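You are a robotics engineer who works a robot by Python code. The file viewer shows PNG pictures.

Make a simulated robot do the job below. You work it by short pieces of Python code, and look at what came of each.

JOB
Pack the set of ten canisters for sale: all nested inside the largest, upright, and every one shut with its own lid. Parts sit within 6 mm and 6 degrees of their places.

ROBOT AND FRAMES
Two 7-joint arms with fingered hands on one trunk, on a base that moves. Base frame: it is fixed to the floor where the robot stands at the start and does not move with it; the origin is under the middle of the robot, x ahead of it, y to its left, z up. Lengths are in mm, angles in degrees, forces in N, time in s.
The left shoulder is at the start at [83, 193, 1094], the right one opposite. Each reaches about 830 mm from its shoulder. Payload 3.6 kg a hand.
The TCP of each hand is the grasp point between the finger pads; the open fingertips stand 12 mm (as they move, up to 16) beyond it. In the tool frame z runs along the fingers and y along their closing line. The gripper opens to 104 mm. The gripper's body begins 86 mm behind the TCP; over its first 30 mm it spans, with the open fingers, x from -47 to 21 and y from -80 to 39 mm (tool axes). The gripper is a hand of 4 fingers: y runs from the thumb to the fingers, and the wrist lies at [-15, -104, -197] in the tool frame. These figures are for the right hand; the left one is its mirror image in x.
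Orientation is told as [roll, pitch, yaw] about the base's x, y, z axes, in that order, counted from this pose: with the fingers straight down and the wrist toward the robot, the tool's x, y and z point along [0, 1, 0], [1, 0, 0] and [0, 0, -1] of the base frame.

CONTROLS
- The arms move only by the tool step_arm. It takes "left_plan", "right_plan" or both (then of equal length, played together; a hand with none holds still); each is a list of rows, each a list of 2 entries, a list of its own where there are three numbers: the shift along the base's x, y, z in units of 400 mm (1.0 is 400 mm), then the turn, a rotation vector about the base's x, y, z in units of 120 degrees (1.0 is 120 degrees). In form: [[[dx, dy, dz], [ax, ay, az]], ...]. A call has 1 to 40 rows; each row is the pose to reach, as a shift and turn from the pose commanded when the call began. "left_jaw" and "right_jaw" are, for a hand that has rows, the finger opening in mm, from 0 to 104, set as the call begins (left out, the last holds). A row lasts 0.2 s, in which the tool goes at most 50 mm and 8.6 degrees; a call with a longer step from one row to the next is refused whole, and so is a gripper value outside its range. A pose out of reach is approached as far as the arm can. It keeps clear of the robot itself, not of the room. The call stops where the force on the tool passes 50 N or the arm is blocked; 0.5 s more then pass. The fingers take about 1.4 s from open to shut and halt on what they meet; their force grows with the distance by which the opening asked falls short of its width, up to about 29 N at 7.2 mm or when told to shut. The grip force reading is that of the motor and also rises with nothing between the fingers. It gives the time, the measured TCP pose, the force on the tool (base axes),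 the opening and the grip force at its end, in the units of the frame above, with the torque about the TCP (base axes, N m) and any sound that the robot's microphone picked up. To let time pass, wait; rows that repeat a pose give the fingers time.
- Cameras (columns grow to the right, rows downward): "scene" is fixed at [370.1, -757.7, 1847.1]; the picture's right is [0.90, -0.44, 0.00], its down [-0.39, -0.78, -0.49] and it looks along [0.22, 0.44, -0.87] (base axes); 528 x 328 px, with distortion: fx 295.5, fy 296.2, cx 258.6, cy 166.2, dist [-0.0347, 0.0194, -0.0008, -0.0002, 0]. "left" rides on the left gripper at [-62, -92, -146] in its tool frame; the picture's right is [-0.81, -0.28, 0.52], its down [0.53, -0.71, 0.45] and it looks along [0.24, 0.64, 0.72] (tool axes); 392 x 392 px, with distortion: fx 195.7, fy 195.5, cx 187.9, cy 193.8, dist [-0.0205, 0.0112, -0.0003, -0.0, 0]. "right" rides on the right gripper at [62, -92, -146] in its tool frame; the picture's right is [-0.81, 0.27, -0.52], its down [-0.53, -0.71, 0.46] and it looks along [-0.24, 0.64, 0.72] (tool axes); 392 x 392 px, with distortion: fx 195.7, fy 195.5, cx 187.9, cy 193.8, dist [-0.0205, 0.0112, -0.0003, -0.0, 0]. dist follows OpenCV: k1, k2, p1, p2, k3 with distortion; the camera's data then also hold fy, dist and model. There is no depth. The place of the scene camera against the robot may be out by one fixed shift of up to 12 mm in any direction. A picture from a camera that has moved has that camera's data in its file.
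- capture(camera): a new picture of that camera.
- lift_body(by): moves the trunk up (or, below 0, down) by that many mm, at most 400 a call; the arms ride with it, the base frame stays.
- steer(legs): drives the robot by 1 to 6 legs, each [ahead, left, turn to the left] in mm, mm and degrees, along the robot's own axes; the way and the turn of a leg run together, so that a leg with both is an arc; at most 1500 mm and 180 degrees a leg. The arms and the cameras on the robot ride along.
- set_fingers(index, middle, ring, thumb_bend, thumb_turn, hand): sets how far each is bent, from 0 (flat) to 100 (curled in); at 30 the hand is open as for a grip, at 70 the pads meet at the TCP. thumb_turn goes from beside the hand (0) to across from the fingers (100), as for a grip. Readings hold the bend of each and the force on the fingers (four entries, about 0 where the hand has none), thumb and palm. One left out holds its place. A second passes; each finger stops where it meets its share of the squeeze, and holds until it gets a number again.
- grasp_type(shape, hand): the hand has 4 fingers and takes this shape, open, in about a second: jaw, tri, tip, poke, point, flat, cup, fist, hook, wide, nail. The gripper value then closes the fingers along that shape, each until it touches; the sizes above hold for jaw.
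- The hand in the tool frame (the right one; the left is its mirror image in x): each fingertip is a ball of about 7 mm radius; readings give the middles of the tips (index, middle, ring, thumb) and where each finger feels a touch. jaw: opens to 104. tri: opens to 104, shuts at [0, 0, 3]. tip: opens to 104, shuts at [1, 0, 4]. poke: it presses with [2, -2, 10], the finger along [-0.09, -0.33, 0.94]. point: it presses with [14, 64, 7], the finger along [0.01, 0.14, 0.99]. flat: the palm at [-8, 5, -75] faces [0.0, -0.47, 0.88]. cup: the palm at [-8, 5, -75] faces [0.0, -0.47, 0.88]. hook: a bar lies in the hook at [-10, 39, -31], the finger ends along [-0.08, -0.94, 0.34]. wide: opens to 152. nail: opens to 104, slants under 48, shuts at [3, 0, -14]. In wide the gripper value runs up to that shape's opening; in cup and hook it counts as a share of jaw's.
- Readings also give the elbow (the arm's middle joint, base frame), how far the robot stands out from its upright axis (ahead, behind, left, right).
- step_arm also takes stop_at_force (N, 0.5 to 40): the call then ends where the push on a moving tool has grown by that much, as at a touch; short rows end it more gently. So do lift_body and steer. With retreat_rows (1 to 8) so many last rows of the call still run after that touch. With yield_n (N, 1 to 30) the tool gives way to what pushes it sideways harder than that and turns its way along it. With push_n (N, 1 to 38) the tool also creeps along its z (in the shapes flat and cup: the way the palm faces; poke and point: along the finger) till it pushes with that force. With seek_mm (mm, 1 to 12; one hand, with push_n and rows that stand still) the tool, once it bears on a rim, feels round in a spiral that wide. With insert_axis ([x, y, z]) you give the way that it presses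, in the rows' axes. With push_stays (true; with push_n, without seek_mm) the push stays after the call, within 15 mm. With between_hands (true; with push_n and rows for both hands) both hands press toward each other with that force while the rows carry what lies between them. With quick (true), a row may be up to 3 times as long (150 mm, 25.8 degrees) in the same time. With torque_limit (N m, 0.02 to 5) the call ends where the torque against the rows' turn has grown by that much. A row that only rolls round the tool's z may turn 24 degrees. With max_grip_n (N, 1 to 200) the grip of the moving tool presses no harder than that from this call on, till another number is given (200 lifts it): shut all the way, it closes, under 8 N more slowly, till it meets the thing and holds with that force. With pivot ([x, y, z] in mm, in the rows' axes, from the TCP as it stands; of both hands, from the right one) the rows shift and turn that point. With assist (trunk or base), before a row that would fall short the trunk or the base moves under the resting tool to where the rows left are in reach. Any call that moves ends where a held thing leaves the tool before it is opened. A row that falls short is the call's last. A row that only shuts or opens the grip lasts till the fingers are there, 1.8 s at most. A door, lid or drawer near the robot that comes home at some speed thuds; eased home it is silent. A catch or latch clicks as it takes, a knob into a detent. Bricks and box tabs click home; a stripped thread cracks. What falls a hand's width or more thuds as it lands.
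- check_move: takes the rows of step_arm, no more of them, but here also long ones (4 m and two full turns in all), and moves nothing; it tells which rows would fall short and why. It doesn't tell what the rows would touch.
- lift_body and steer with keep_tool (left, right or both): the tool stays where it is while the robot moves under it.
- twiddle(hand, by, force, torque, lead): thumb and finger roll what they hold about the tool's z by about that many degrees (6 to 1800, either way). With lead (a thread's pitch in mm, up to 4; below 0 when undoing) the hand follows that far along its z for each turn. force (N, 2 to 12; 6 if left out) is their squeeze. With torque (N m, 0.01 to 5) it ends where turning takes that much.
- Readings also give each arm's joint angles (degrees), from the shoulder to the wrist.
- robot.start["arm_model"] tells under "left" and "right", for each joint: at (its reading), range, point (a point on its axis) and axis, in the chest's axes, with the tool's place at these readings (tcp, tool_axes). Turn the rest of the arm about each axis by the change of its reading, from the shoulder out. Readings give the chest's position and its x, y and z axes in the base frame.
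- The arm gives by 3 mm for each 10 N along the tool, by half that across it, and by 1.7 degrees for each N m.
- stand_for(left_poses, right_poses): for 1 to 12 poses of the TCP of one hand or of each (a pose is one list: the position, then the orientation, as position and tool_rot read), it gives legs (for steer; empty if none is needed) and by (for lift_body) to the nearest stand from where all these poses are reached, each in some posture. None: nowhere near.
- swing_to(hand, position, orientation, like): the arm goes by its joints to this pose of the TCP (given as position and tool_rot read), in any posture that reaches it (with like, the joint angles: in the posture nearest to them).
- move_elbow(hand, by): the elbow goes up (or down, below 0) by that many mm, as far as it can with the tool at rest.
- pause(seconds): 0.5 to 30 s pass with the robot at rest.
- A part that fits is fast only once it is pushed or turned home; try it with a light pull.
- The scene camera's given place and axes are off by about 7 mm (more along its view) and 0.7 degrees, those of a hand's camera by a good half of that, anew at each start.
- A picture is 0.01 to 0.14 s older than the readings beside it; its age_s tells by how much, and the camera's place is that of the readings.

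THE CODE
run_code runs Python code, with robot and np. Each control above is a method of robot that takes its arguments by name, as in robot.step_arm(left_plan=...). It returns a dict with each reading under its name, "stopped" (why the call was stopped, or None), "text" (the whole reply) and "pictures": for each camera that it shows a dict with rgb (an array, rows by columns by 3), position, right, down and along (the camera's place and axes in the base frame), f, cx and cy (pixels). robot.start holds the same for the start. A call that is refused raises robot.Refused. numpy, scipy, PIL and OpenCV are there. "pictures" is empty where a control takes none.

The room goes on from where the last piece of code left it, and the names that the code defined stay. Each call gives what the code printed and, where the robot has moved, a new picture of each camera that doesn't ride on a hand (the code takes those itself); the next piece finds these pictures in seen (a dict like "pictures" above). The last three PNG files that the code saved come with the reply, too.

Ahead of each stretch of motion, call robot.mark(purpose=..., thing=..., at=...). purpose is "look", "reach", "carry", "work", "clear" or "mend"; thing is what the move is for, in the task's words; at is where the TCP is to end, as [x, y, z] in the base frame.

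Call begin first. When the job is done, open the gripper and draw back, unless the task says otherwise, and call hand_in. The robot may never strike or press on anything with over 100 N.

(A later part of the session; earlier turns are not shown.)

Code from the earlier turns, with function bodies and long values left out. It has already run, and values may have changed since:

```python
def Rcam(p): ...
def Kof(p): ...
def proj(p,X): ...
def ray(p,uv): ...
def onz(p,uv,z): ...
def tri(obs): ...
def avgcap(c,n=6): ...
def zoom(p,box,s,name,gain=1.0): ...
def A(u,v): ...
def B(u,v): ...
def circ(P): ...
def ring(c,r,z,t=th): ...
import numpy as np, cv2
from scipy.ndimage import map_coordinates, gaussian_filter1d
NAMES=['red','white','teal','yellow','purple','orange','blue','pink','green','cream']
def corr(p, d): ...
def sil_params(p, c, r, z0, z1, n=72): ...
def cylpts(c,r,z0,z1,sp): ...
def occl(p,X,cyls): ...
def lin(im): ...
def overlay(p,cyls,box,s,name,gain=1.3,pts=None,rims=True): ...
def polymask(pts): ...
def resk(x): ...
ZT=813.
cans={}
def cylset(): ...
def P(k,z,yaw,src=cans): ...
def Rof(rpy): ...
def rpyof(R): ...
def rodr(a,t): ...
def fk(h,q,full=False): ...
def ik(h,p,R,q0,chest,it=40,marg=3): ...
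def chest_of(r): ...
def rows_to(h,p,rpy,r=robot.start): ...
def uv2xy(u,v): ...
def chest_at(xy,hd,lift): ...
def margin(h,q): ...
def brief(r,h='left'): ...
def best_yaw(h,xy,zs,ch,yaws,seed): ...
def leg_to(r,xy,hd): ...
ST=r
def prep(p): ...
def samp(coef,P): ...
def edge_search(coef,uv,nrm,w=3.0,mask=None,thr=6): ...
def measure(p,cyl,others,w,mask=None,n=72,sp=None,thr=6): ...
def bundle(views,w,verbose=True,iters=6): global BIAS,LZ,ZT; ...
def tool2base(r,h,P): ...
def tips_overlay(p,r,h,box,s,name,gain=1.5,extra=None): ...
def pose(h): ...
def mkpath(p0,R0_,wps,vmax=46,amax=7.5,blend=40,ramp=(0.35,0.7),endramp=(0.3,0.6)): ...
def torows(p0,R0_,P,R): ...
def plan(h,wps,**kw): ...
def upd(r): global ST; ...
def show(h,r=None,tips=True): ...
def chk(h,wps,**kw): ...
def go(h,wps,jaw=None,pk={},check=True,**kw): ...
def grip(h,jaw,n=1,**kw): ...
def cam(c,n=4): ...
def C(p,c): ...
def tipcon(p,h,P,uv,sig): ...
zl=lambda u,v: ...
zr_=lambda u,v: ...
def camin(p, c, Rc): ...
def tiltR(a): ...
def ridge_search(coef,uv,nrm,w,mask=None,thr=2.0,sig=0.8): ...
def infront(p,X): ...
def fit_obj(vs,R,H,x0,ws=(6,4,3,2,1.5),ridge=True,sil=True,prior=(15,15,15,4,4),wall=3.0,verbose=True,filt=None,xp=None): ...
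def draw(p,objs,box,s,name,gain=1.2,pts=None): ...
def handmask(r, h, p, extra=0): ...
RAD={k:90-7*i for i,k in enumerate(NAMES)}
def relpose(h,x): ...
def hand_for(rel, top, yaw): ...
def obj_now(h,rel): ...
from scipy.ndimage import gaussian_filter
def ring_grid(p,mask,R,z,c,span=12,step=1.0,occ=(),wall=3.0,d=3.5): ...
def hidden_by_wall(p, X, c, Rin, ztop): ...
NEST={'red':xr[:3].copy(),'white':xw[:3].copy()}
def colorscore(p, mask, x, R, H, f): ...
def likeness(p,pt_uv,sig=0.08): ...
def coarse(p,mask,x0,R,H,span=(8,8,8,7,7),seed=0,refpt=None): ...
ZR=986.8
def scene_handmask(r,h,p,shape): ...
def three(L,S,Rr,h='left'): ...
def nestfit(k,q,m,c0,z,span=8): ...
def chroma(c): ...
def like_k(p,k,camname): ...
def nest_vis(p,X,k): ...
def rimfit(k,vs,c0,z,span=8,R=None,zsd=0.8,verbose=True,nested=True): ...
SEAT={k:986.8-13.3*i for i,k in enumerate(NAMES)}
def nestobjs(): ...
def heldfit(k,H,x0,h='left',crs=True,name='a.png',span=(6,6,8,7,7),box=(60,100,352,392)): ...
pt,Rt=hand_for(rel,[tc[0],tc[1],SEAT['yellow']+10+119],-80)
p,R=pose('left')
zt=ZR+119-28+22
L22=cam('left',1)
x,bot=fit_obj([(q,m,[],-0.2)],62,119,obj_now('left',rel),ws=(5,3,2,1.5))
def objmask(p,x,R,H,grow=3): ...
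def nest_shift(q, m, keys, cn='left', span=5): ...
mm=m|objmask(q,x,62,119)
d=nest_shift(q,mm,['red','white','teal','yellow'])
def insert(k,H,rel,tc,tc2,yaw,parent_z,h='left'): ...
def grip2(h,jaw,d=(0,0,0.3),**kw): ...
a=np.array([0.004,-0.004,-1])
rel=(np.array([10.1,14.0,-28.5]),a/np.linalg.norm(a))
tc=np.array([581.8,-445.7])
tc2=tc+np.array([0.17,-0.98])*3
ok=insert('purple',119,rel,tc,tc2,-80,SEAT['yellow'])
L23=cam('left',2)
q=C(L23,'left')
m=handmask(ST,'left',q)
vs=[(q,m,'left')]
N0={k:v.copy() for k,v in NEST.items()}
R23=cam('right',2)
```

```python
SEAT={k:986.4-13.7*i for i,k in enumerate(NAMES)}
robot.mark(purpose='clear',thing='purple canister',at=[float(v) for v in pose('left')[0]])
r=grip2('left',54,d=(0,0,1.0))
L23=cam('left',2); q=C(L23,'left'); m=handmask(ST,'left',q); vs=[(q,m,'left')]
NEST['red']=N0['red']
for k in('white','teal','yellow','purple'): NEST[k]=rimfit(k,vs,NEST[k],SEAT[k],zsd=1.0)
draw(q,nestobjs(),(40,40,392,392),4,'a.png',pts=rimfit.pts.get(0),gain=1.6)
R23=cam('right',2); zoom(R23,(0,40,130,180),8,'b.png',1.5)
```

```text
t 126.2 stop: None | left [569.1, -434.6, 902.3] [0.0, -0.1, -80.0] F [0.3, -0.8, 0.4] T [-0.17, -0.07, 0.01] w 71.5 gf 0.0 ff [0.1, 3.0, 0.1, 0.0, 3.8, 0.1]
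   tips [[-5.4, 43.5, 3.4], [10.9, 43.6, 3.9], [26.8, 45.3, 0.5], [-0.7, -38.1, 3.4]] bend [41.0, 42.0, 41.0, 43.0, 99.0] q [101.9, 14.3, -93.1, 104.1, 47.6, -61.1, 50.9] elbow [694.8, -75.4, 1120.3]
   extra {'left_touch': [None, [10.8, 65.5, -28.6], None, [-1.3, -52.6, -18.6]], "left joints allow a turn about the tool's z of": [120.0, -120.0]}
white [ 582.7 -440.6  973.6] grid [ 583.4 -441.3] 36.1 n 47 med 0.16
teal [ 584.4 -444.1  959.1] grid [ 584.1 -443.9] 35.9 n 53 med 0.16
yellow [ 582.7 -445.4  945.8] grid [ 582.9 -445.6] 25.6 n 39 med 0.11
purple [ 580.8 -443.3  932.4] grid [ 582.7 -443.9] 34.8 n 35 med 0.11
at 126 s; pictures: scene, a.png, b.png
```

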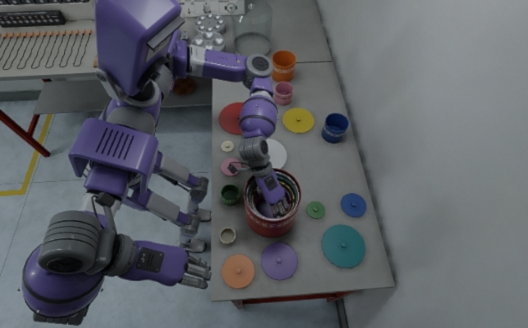

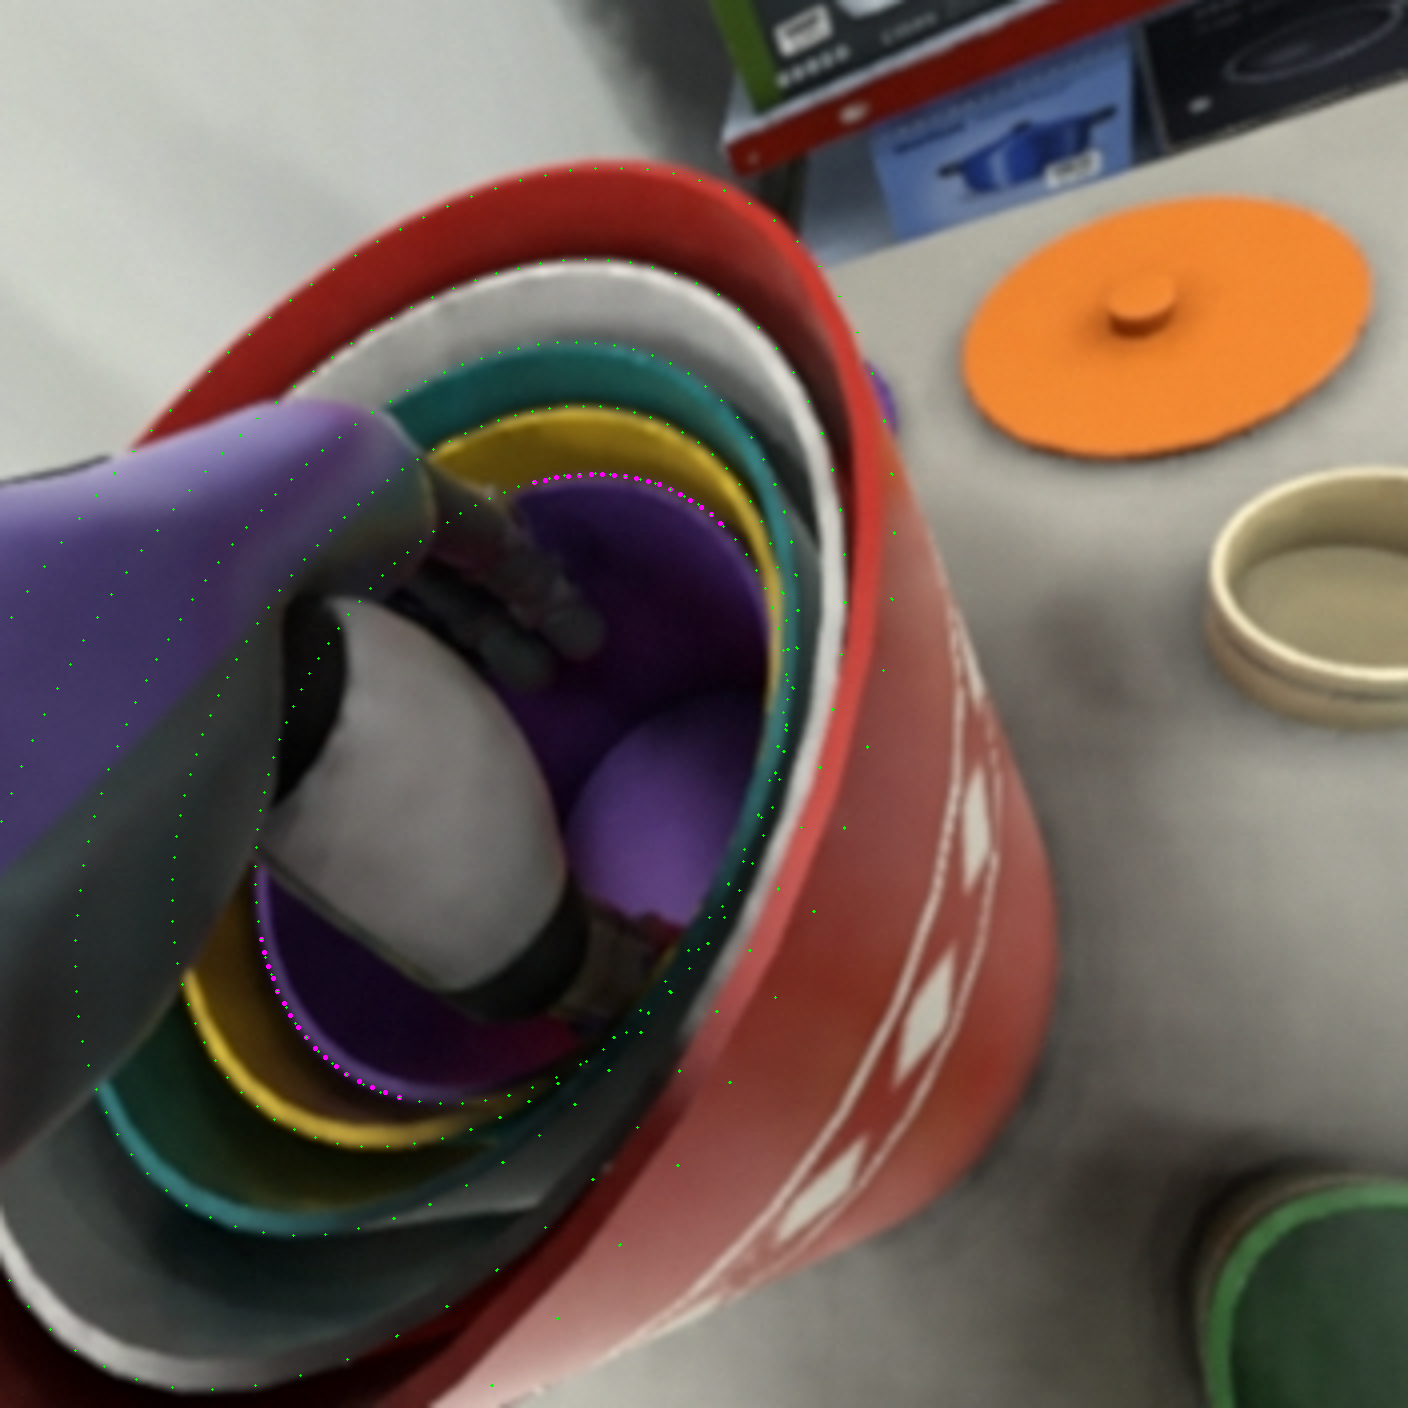

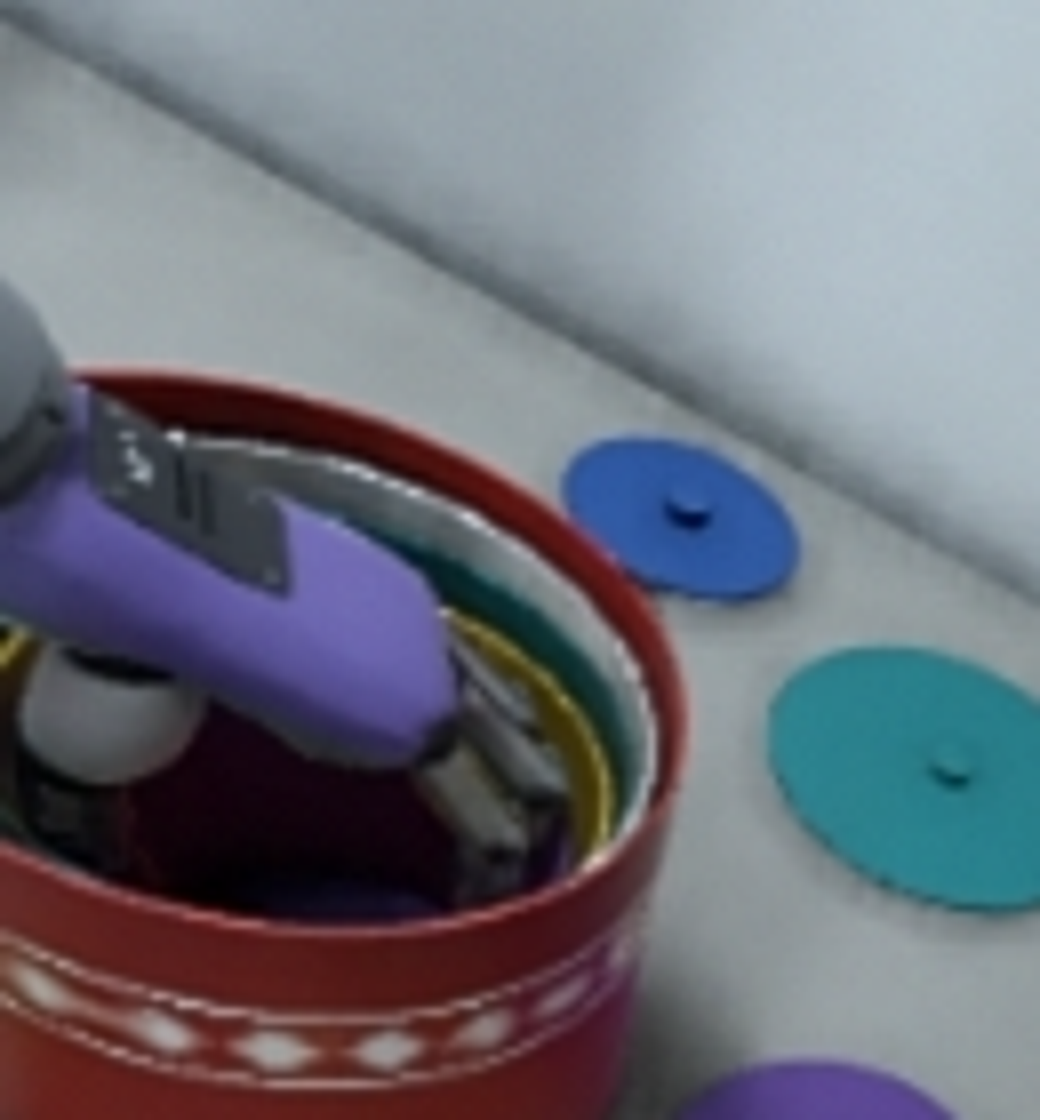

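```python
def tips_now(h):
    t=robot.check_move(**{h+'_plan':[[[0,0,0],[0,0,0]]]})['text']; import ast
    X=np.array(ast.literal_eval(t[t.index('[['):t.index(']]')+2])); p,R=pose(h); return ((X-p)@R).round(1)
print(tips_now('left'))
L24=cam('left',1); zoom(L24,(100,130,260,320),7,'a.png',2.0)
```

```text
[[ -5.2  46.2   4.4]
 [ 12.2  45.2   4.4]
 [ 28.   48.    0.4]
 [  1.2 -36.    3.2]]
at 126 s; pictures: scene, a.png
```

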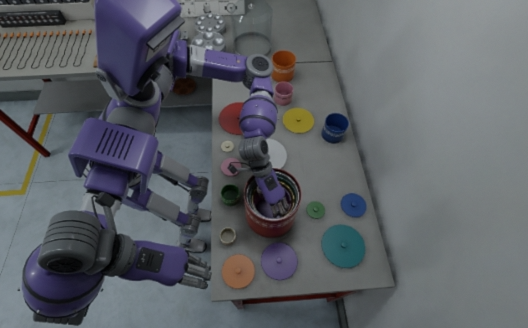

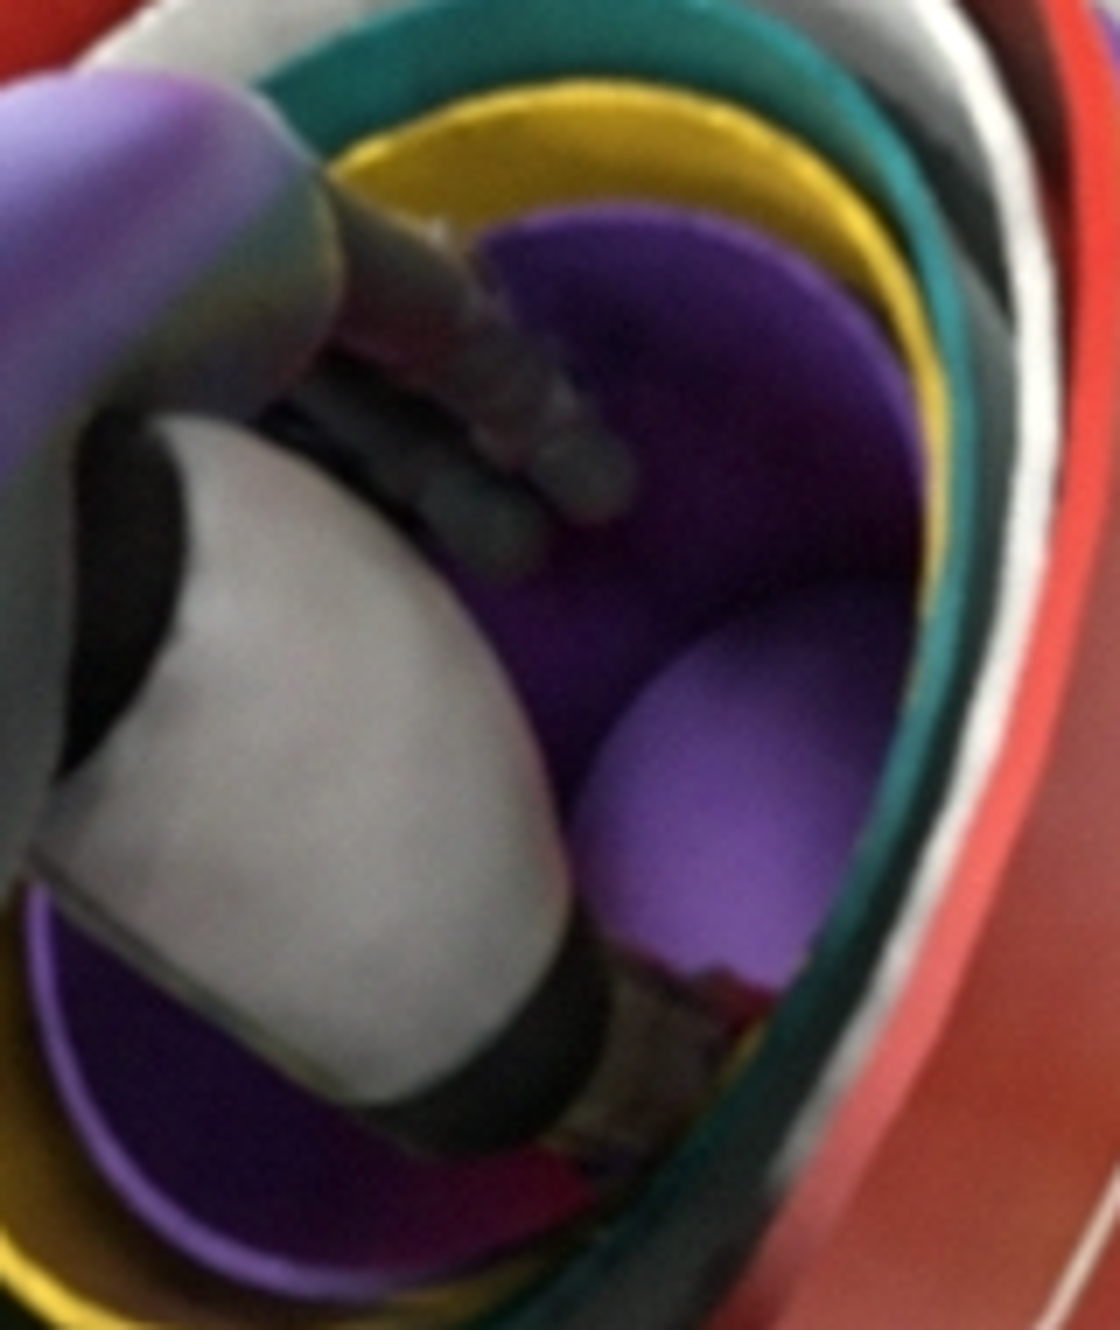

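```python
r=grip('left',40)
```

```text
t 127.4 stop: None | left [569.0, -434.4, 902.1] [-0.2, 0.3, -80.0] F [0.1, -1.2, 0.0] T [-0.02, 0.02, -0.03] w 38.2 gf 0.0 ff [0.0, 0.0, 0.0, 0.1, 0.1, 0.1]
   tips [[-5.6, 26.5, 4.7], [10.0, 27.0, 3.8], [26.7, 27.7, 0.0], [-0.3, -26.9, 4.1]] bend [55.0, 55.0, 54.0, 56.0, 100.0] q [102.0, 14.2, -93.0, 103.8, 48.1, -61.2, 50.7] elbow [700.0, -75.3, 1122.0]
   extra {'left_mean force': [0.12, -0.07, 0.08], 'right_mean force': [-0.05, -0.14, -0.13], "left joints allow a turn about the tool's z of": [120.0, -120.0]}
at 127 s; pictures: scene
```

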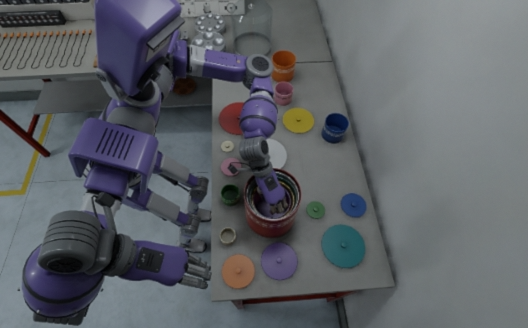

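```python
k='orange'; yaw=-20
c=np.array(cans[k][:2])+[-2,-0.3]; tcp=c-(Rof([0,0,yaw])@[10,10,0])[:2]; zr=ZT+cans[k][3]+1.5
robot.mark(purpose='reach',thing='orange canister',at=[float(tcp[0]),float(tcp[1]),float(zr-25)])
p,R=pose('left')
r=go('left',[([p[0]+2,p[1]-1,1042],[0,0,-79],30),([850,-170,1030],[0,0,-50],130),([tcp[0]-4,tcp[1]-15,975],[0,0,yaw],40),([tcp[0],tcp[1],zr+18],[0,0,yaw],10),([tcp[0],tcp[1],zr-25],[0,0,yaw])],jaw=28,pk=dict(vmax=44,endramp=(0.2,0.35,0.5,0.7,0.85)))
L25=cam('left'); q=C(L25,'left'); m=handmask(ST,'left',q)
xt,_=fit_obj([(q,m,[],-0.2)],55,102,np.r_[c,zr,0,0],ws=(4,3,2,1.5),prior=(10,10,3,.3,.3)); print(relpose('left',xt))
draw(q,[(xt,55,102)],(60,100,352,392),4,'a.png',pts=fit_obj.pts[0])
S25=cam('scene'); draw(C(S25,'scene'),nestobjs(),(230,160,320,250),10,'b.png',gain=1.5)
```

```text
t 132.8 stop: None | left [938.4, 163.1, 876.2] [0.2, -0.1, -20.0] F [-0.1, 0.6, -0.1] T [0.04, 0.0, 0.01] w 27.6 gf 0.1 ff [0.0, 0.0, 0.0, 0.0, 0.2, 0.0]
   tips [[-6.6, 20.8, 4.2], [10.8, 20.7, 2.8], [27.2, 21.0, -0.5], [-0.3, -21.9, 3.5]] bend [59.0, 60.0, 60.0, 60.0, 100.0] q [89.1, 93.5, -87.2, 88.1, 84.4, -29.3, 12.3] elbow [598.9, 302.9, 1192.1]
   extra {"left joints allow a turn about the tool's z of": [0.0, 0.0]}
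top [951.7 171.8 902.3] tilt [-0.04 -0.24] bottom [952.2 171.7 800.3] n 82 med 0.15 sd [0.18 0.14 0.29 0.15 0.13]
(array([ 12.79828937,   9.6146122 , -26.01529213]), array([ 0.0026755 , -0.00244168, -0.99999344]))
at 133 s; pictures: scene, a.png, b.png
```

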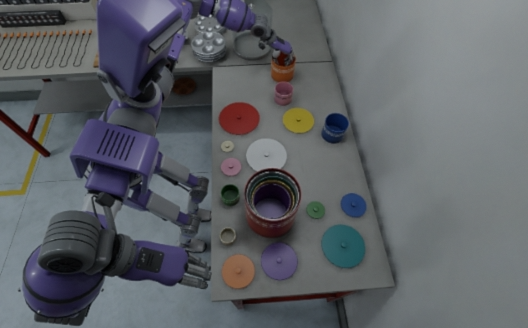

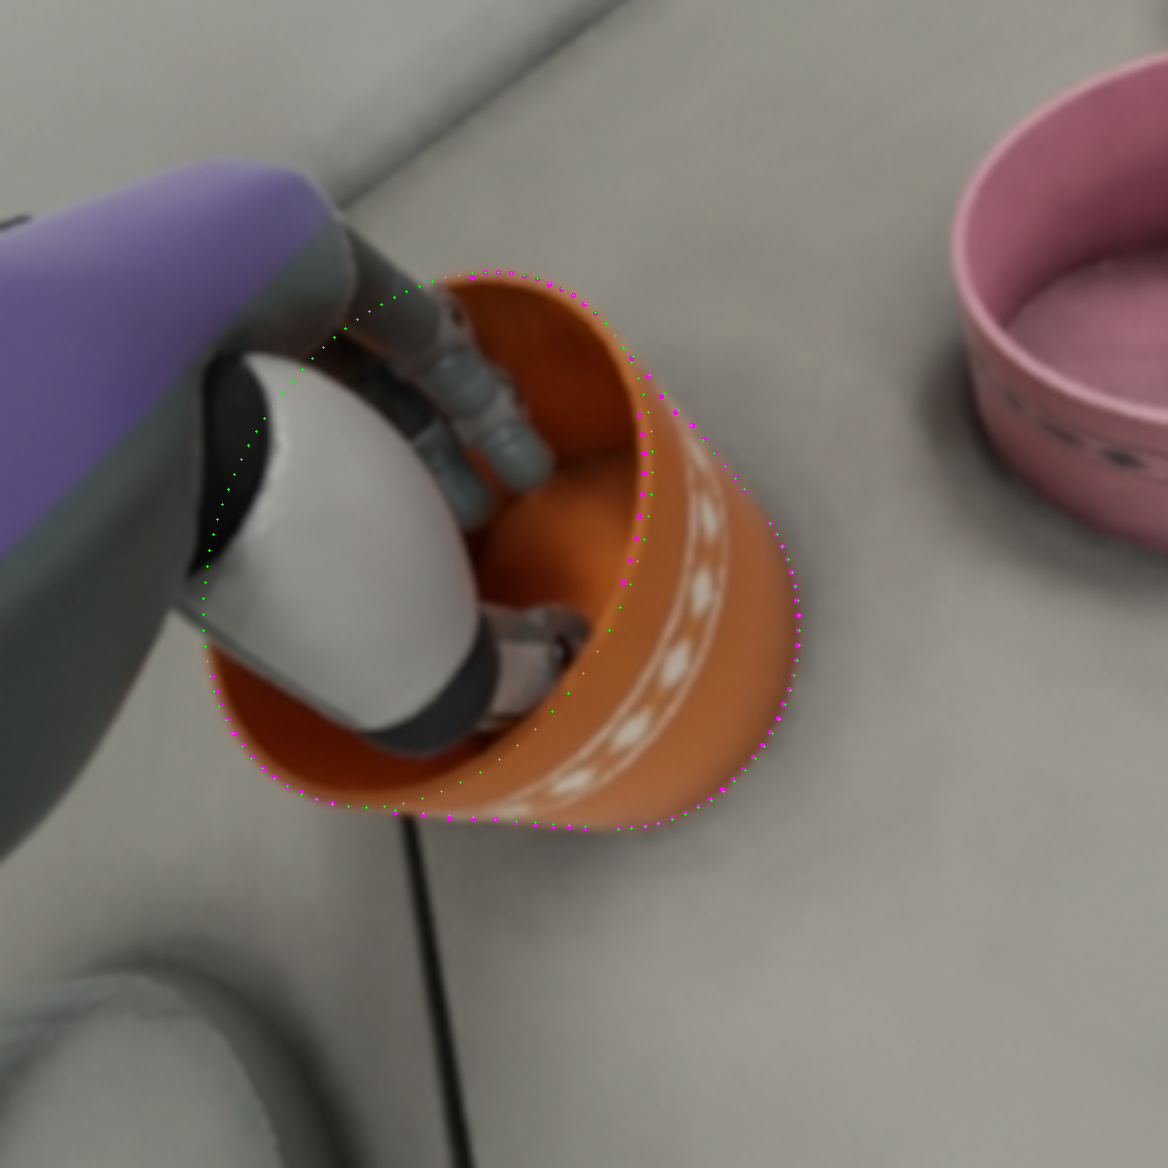

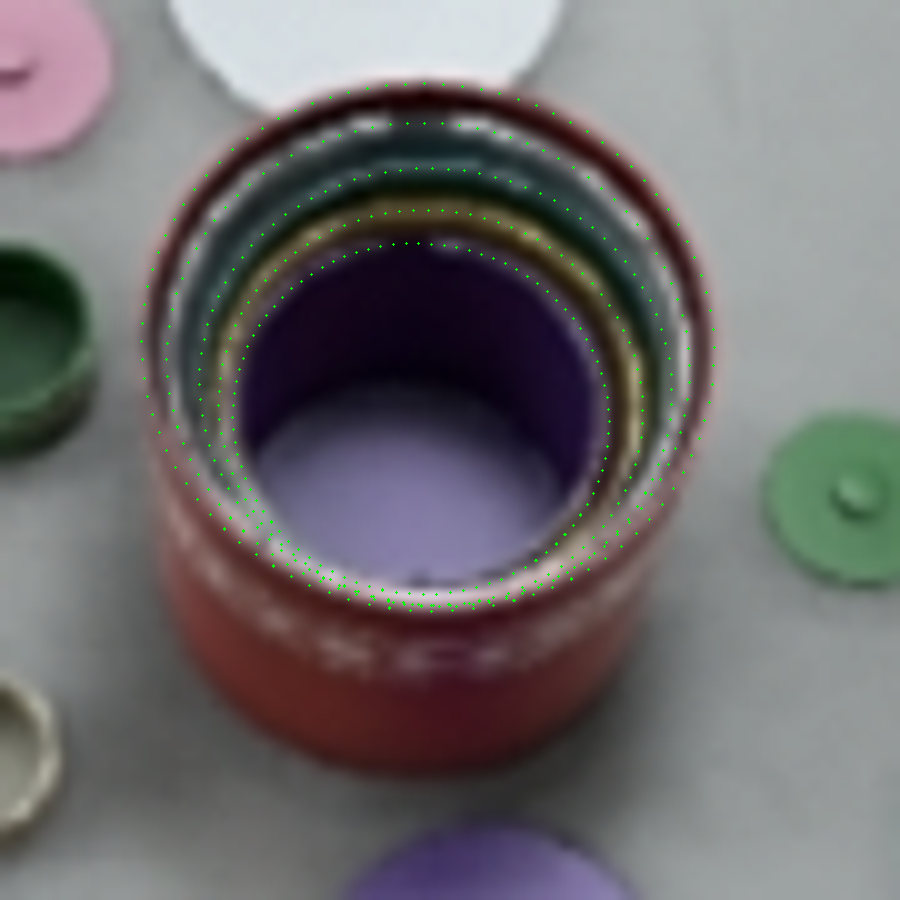

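```python
p,R=pose('left')
r=go('left',[(p+R@[2,-4,0],None)],jaw=104,pk=dict(vmax=0.65,ramp=(),endramp=()))
if r['left_finger forces'][4]>8:
    robot.mark(purpose='carry',thing='orange canister',at=[570,-425,892])
    p,R=pose('left')
    r=go('left',[(p+[0,0,30],None)],pk=dict(vmax=15))
    L=cam('left',1); q=C(L,'left'); m=handmask(ST,'left',q)
    x=coarse(q,m,np.r_[tool2base(ST,'left',[10,18,-26])[0],0,0],55,102,span=(7,7,8,9,9))
    x,bot=fit_obj([(q,m,[],-0.2)],55,102,x,ws=(3,2,1.5)); rel=relpose('left',x); print(rel)
    draw(q,[(x,55,102)],(60,100,352,392),4,'a.png',pts=fit_obj.pts[0])
```

```text
t 139.5 stop: None | left [936.2, 165.9, 877.1] [0.0, 0.1, -19.9] F [0.0, 0.4, 3.5] T [-0.06, 0.07, 0.05] w 46.0 gf 0.1 ff [0.0, 33.7, 34.0, 0.0, 65.4, 0.0]
   tips [[-6.5, 58.8, 3.2], [8.6, 56.0, 5.6], [27.1, 58.3, 1.2], [-1.1, -24.6, 7.1]] bend [30.0, 32.0, 30.0, 70.0, 96.0] q [89.0, 93.9, -87.1, 88.2, 85.3, -29.5, 11.5] elbow [593.0, 305.0, 1188.4]
   extra {'left_touch': [None, [10.6, 68.9, -30.0], [31.6, 64.3, -18.1], [-5.9, -33.0, -25.2]], "left joints allow a turn about the tool's z of": [0.0, 0.0]}
t 141.6 stop: None | left [936.0, 167.4, 906.3] [0.1, 0.1, -19.9] F [-0.3, 0.5, -1.5] T [-0.01, 0.07, 0.0] w 45.6 gf 0.1 ff [0.3, 37.1, 31.0, 0.1, 66.2, 0.0]
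   tips [[-6.5, 58.8, 3.2], [10.5, 55.0, 5.8], [28.6, 57.7, 0.9], [-0.3, -23.6, 7.5]] bend [31.0, 33.0, 31.0, 32.0, 97.0] q [90.5, 96.1, -83.8, 90.5, 85.5, -34.3, 11.0] elbow [586.2, 310.7, 1196.6]
   extra {'left_touch': [None, [12.0, 68.5, -29.7], [33.1, 65.3, -16.9], [-5.3, -33.7, -25.5]], "left joints allow a turn about the tool's z of": [0.0, -160.0]}
coarse [951.6 169.9 938.1   1.7  -2.3] 16.5
top [954.4 170.9 933.6] tilt [ 2.05 -3.23] bottom [960.2 174.5 831.8] n 77 med 0.12 sd [0.21 0.16 0.36 0.18 0.14]
(array([  9.58508389,  16.09557353, -27.32352232]), array([-0.05096149, -0.04250277, -0.99779579]))
at 142 s; pictures: scene, a.png
```

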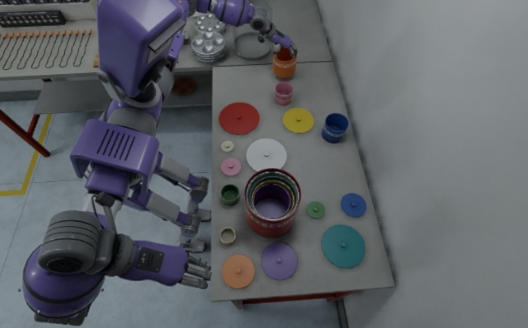

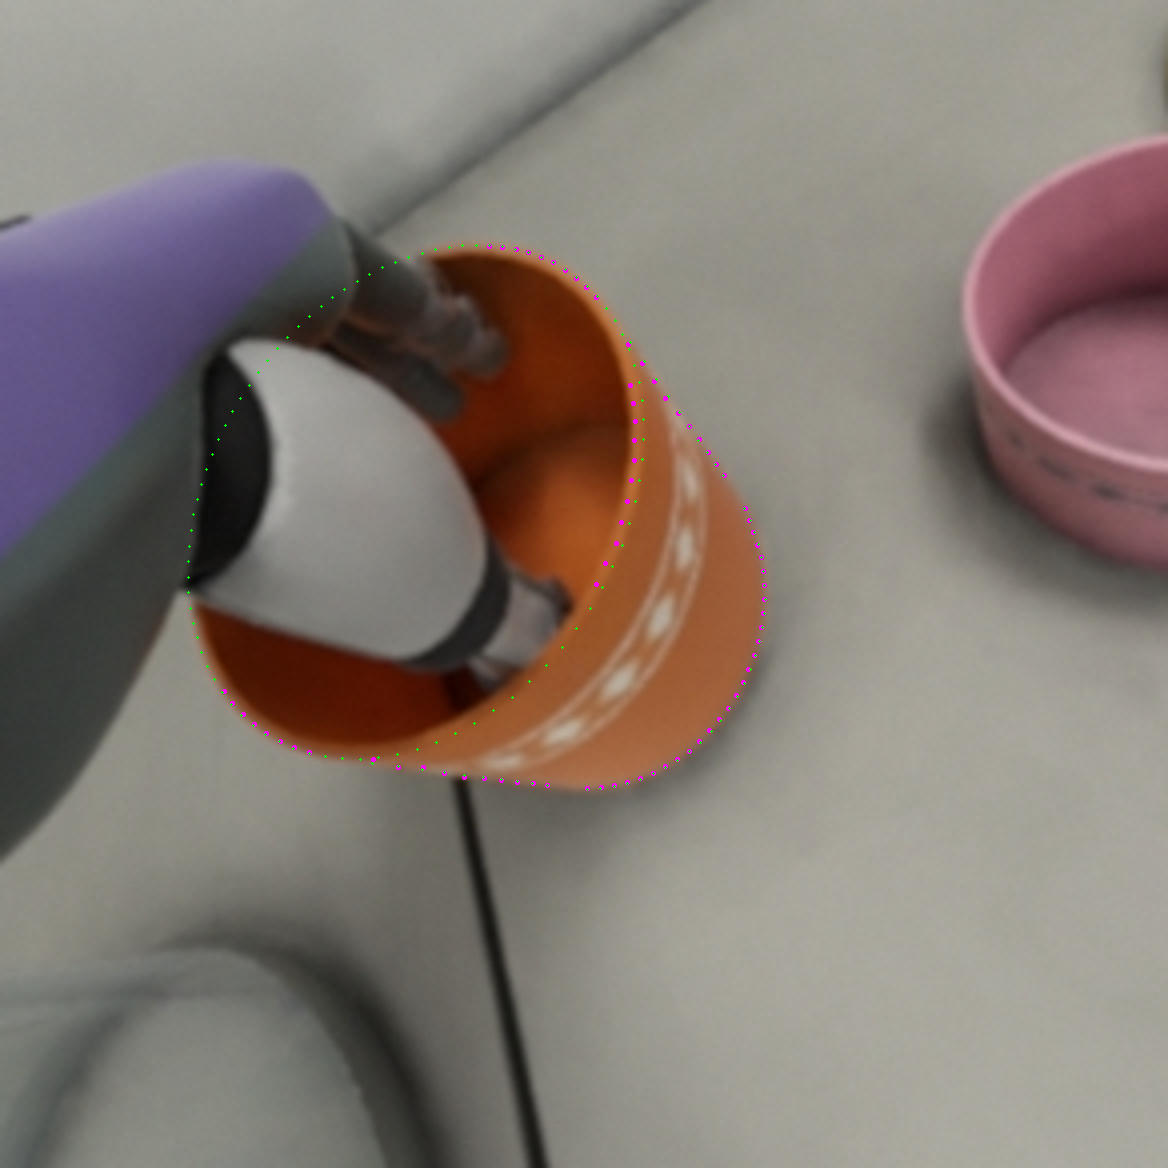

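```python
tc=np.array([580.8,-442.3])
pt,Rt=hand_for(rel,[tc[0],tc[1],SEAT['purple']+10+102],-80)
p,R=pose('left'); zt=ZR+102-27+22
_,Ra=hand_for(rel,[0,0,0],-24); _,Rb=hand_for(rel,[0,0,0],-52)
r=go('left',[([p[0]-3,p[1]-8,p[2]+95],Ra,45),([850,-170,zt],Rb,130),([pt[0],pt[1],zt+5],Rt,25),(pt,Rt)],pk=dict(vmax=42,endramp=(0.25,0.5,0.75)))
L26=cam('left',2); q=C(L26,'left'); m=handmask(ST,'left',q)
x,bot=fit_obj([(q,m,[],-0.2)],55,102,obj_now('left',rel),ws=(5,3,2,1.5))
rel=relpose('left',x); print(rel,tc)
mm=m|objmask(q,x,55,102,grow=1.5)
for k in ('white','teal','yellow','purple'): d=nest_shift(q,mm,[k],span=4); print(k,NEST[k][:2]+d)
draw(q,[(x,55,102)]+nestobjs(),(120,150,330,370),6,'a.png',gain=1.6)
```

```text
t 150.0 stop: None | left [565.7, -428.7, 1017.0] [-2.8, 2.5, -80.0] F [0.6, 0.5, -1.2] T [0.02, 0.09, -0.03] w 45.8 gf 0.0 ff [0.0, 39.0, 22.5, 0.0, 61.7, 0.0]
   tips [[-6.5, 58.8, 3.2], [10.9, 56.0, 4.4], [28.4, 59.4, 0.0], [-0.3, -23.6, 7.5]] bend [31.0, 32.0, 30.0, 32.0, 97.0] q [109.6, 14.4, -78.7, 106.7, 64.6, -74.2, 45.7] elbow [703.8, -78.1, 1162.7]
   extra {'left_touch': [None, [12.3, 68.7, -29.5], [30.9, 65.7, -16.3], [-5.0, -33.1, -24.9]], "left joints allow a turn about the tool's z of": [130.0, -120.0]}
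top [ 582.6 -444.8 1043.5] tilt [-0.82  0.51] bottom [ 581.7 -446.2  941.6] n 94 med 0.22 sd [0.15 0.15 0.33 0.18 0.15]
(array([ 12.52161716,  17.57840978, -27.98425899]), array([-0.03755405, -0.05618338, -0.99771395])) [ 580.8 -442.3]
nest shift [0.25 0.  ] 26.4 [('white', 68)]
white [ 582.95697414 -440.565325  ]
nest shift [-0.5  0.5] 10.3 [('teal', 62)]
teal [ 583.90704136 -443.57836889]
nest shift [0.5 0.5] 12.9 [('yellow', 56)]
yellow [ 583.18689525 -444.93130529]
nest shift [3. 0.] 1.5 [('purple', 13)]
purple [ 583.80578584 -443.33124635]
at 151 s; pictures: scene, a.png
```

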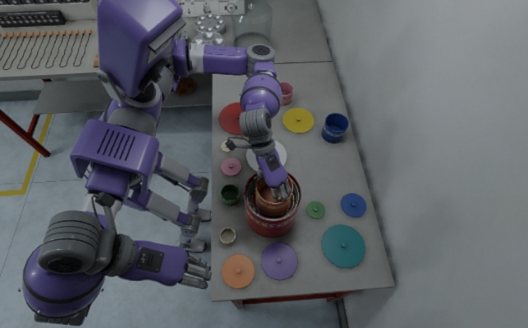

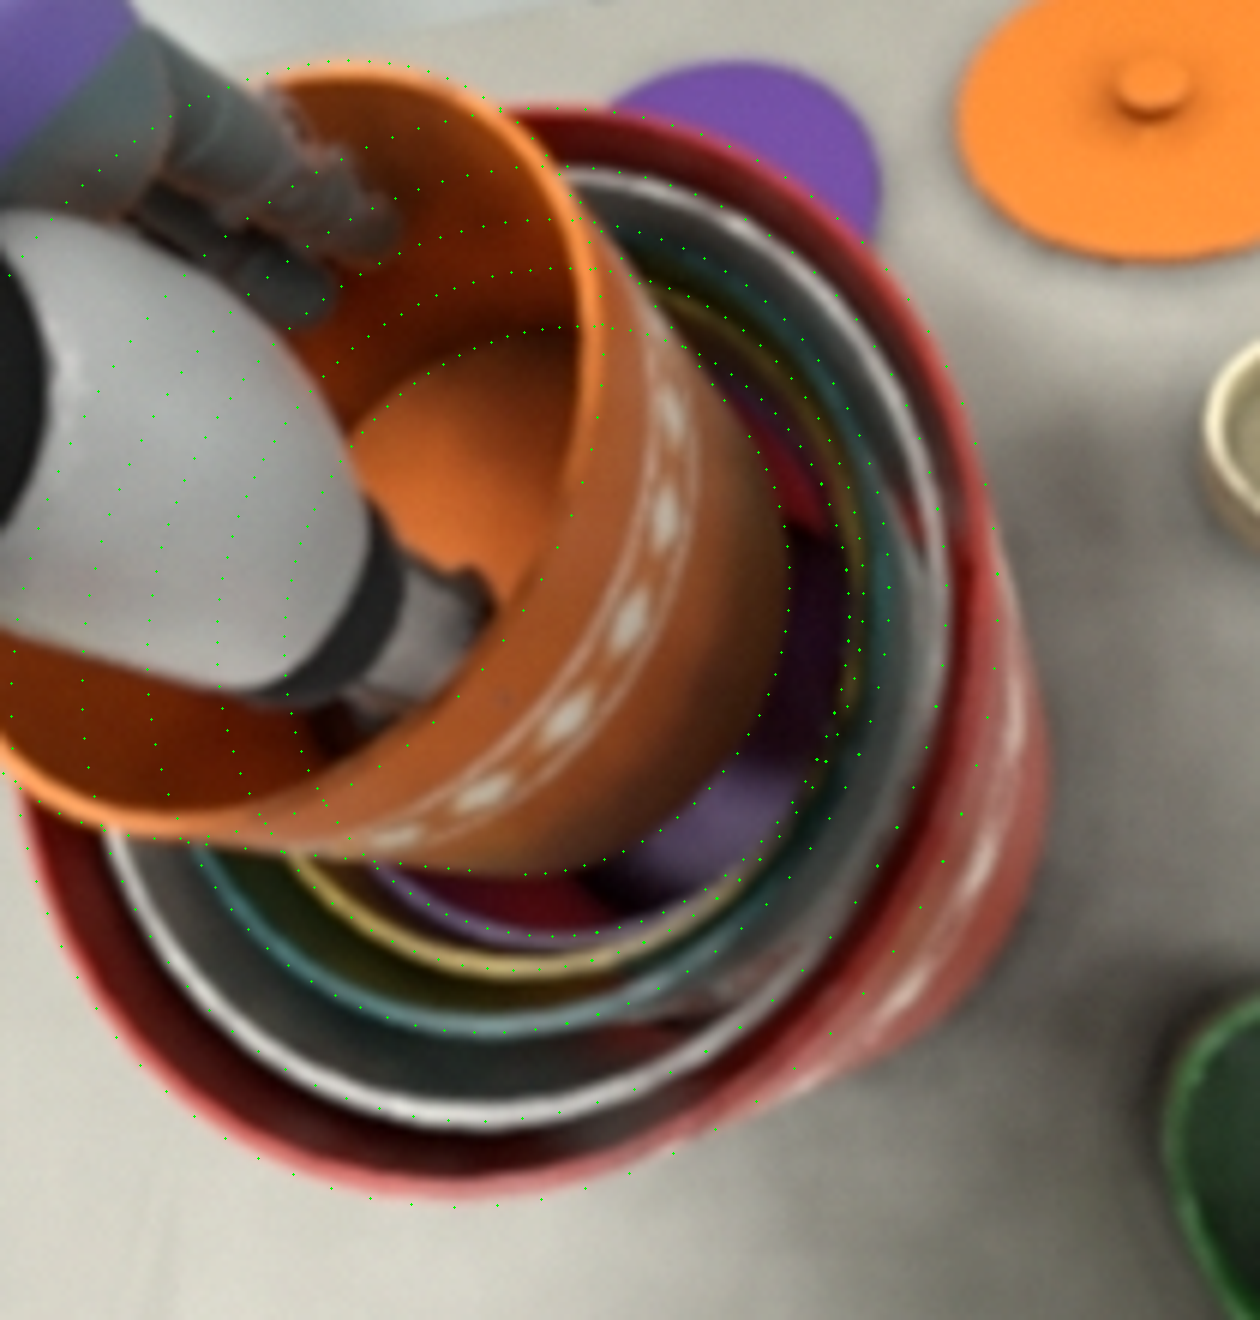

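```python
a=np.array([-0.042,-0.052,-1]); rel=(np.array([12.0,17.3,-27.8]),a/np.linalg.norm(a))
tc=np.array([582.0,-442.2]); tc2=tc+np.array([0.17,-0.98])*5.5
ok=insert('orange',102,rel,tc,tc2,-80,SEAT['purple'])
print(ok)
```

```text
t 155.1 stop: None | left [567.2, -425.7, 1000.3] [-2.8, 2.9, -79.9] F [-0.1, 0.2, -1.7] T [0.02, 0.07, 0.02] w 45.8 gf 0.0 ff [0.2, 37.8, 24.4, 0.0, 62.0, 0.1]
   tips [[-6.5, 58.8, 3.2], [10.9, 56.0, 4.4], [27.9, 59.7, 1.1], [-0.3, -23.6, 7.5]] bend [31.0, 32.0, 29.0, 32.0, 97.0] q [108.1, 14.7, -80.0, 106.9, 62.9, -73.5, 45.8] elbow [708.1, -74.7, 1154.8]
   extra {'left_touch': [None, [12.0, 69.5, -30.3], [30.3, 66.4, -17.0], [-4.7, -33.3, -24.5]], "left joints allow a turn about the tool's z of": [130.0, -120.0]}
t 157.8 stop: None | left [567.1, -431.2, 893.4] [-2.0, 3.0, -80.0] F [0.4, -0.1, -1.8] T [0.02, 0.0, 0.0] w 45.8 gf 0.1 ff [0.0, 38.9, 24.0, 0.0, 62.9, 0.1]
   tips [[-6.5, 58.8, 3.2], [10.9, 56.0, 4.4], [27.1, 59.1, -0.1], [-0.3, -23.6, 7.5]] bend [31.0, 32.0, 30.0, 32.0, 97.0] q [98.3, 14.1, -88.0, 103.0, 50.4, -65.2, 46.1] elbow [696.9, -72.1, 1098.5]
   extra {'left_touch': [None, [11.0, 69.0, -29.8], [30.2, 66.5, -17.7], [-4.9, -32.5, -24.6]], "left joints allow a turn about the tool's z of": [120.0, -120.0]}
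t 159.8 stop: stopped in row 4 (left hand): the force on the tool changed by as much as was asked; the commanded pose now lies on the row's line, as far along as the tool got | left [566.3, -432.6, 890.2] [-2.2, 2.7, -80.4] F [1.1, -0.1, 0.7] T [-0.02, -0.06, 0.0] w 45.6 gf 0.0 ff [0.0, 36.3, 23.7, 0.0, 60.4, 0.0]
   tips [[-6.5, 58.8, 3.2], [10.2, 55.4, 5.0], [26.7, 60.8, 1.4], [-0.3, -23.6, 7.5]] bend [31.0, 32.0, 29.0, 32.0, 97.0] q [98.0, 14.0, -88.9, 102.4, 50.0, -63.7, 46.0] elbow [693.9, -74.1, 1100.8]
   extra {'left_touch': [None, [11.9, 69.1, -29.8], [28.7, 66.5, -16.1], [-4.8, -32.9, -26.1]], "left joints allow a turn about the tool's z of": [120.0, -120.0], 'stopped in row 4 (left hand)': "the force on the tool changed by as much as was asked; the commanded pose now lies on the row's line, as far along as the tool got"}
[ 5.823e+02 -4.487e+02  9.167e+02 -2.000e-01 -2.000e-01]
True
at 160 s; pictures: scene
```

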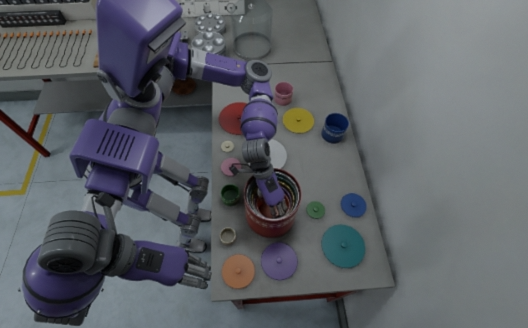

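```python
robot.mark(purpose='clear',thing='orange canister',at=[float(v) for v in pose('left')[0]])
r=grip('left',20)
L27=cam('left',2); q=C(L27,'left'); m=handmask(ST,'left',q); vs=[(q,m,'left')]
for k in('white','teal','yellow','purple','orange'): NEST[k]=rimfit(k,vs,NEST.get(k,NEST['purple']),SEAT[k],zsd=1.0)
draw(q,nestobjs(),(40,40,392,392),4,'a.png',pts=rimfit.pts.get(0),gain=1.6)
```

```text
t 161.3 stop: None | left [566.5, -432.5, 890.1] [-2.4, 2.8, -80.3] F [-0.5, -0.8, 0.9] T [0.0, 0.01, 0.01] w 45.6 gf 0.2 ff [0.0, 0.0, 0.1, 0.0, 0.3, 0.1]
   tips [[-6.1, 38.7, 5.1], [11.1, 40.2, 4.2], [26.8, 44.1, 0.4], [0.1, -16.6, 3.0]] bend [46.0, 44.0, 43.0, 47.0, 100.0] q [97.9, 14.1, -88.8, 102.4, 50.1, -63.6, 46.0] elbow [694.8, -70.7, 1097.0]
   extra {'left_mean force': [-0.37, 0.02, 0.87], 'right_mean force': [0.24, -0.66, 0.02], "left joints allow a turn about the tool's z of": [120.0, -120.0]}
white [ 583.2 -439.9  973.2] grid [ 583.2 -440.1] 40.3 n 50 med 0.1
teal [ 584.7 -443.4  958.7] grid [ 584.4 -443.1] 38.3 n 53 med 0.16
yellow [ 582.9 -444.3  945.4] grid [ 583.2 -444.4] 28.1 n 37 med 0.11
purple [ 581.7 -445.4  931.5] grid [ 582.3 -444.3] 31.2 n 38 med 0.06
orange [ 582.1 -444.9  917.8] grid [ 583.2 -445.4] 24.5 n 34 med 0.1
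at 162 s; pictures: scene, a.png
```

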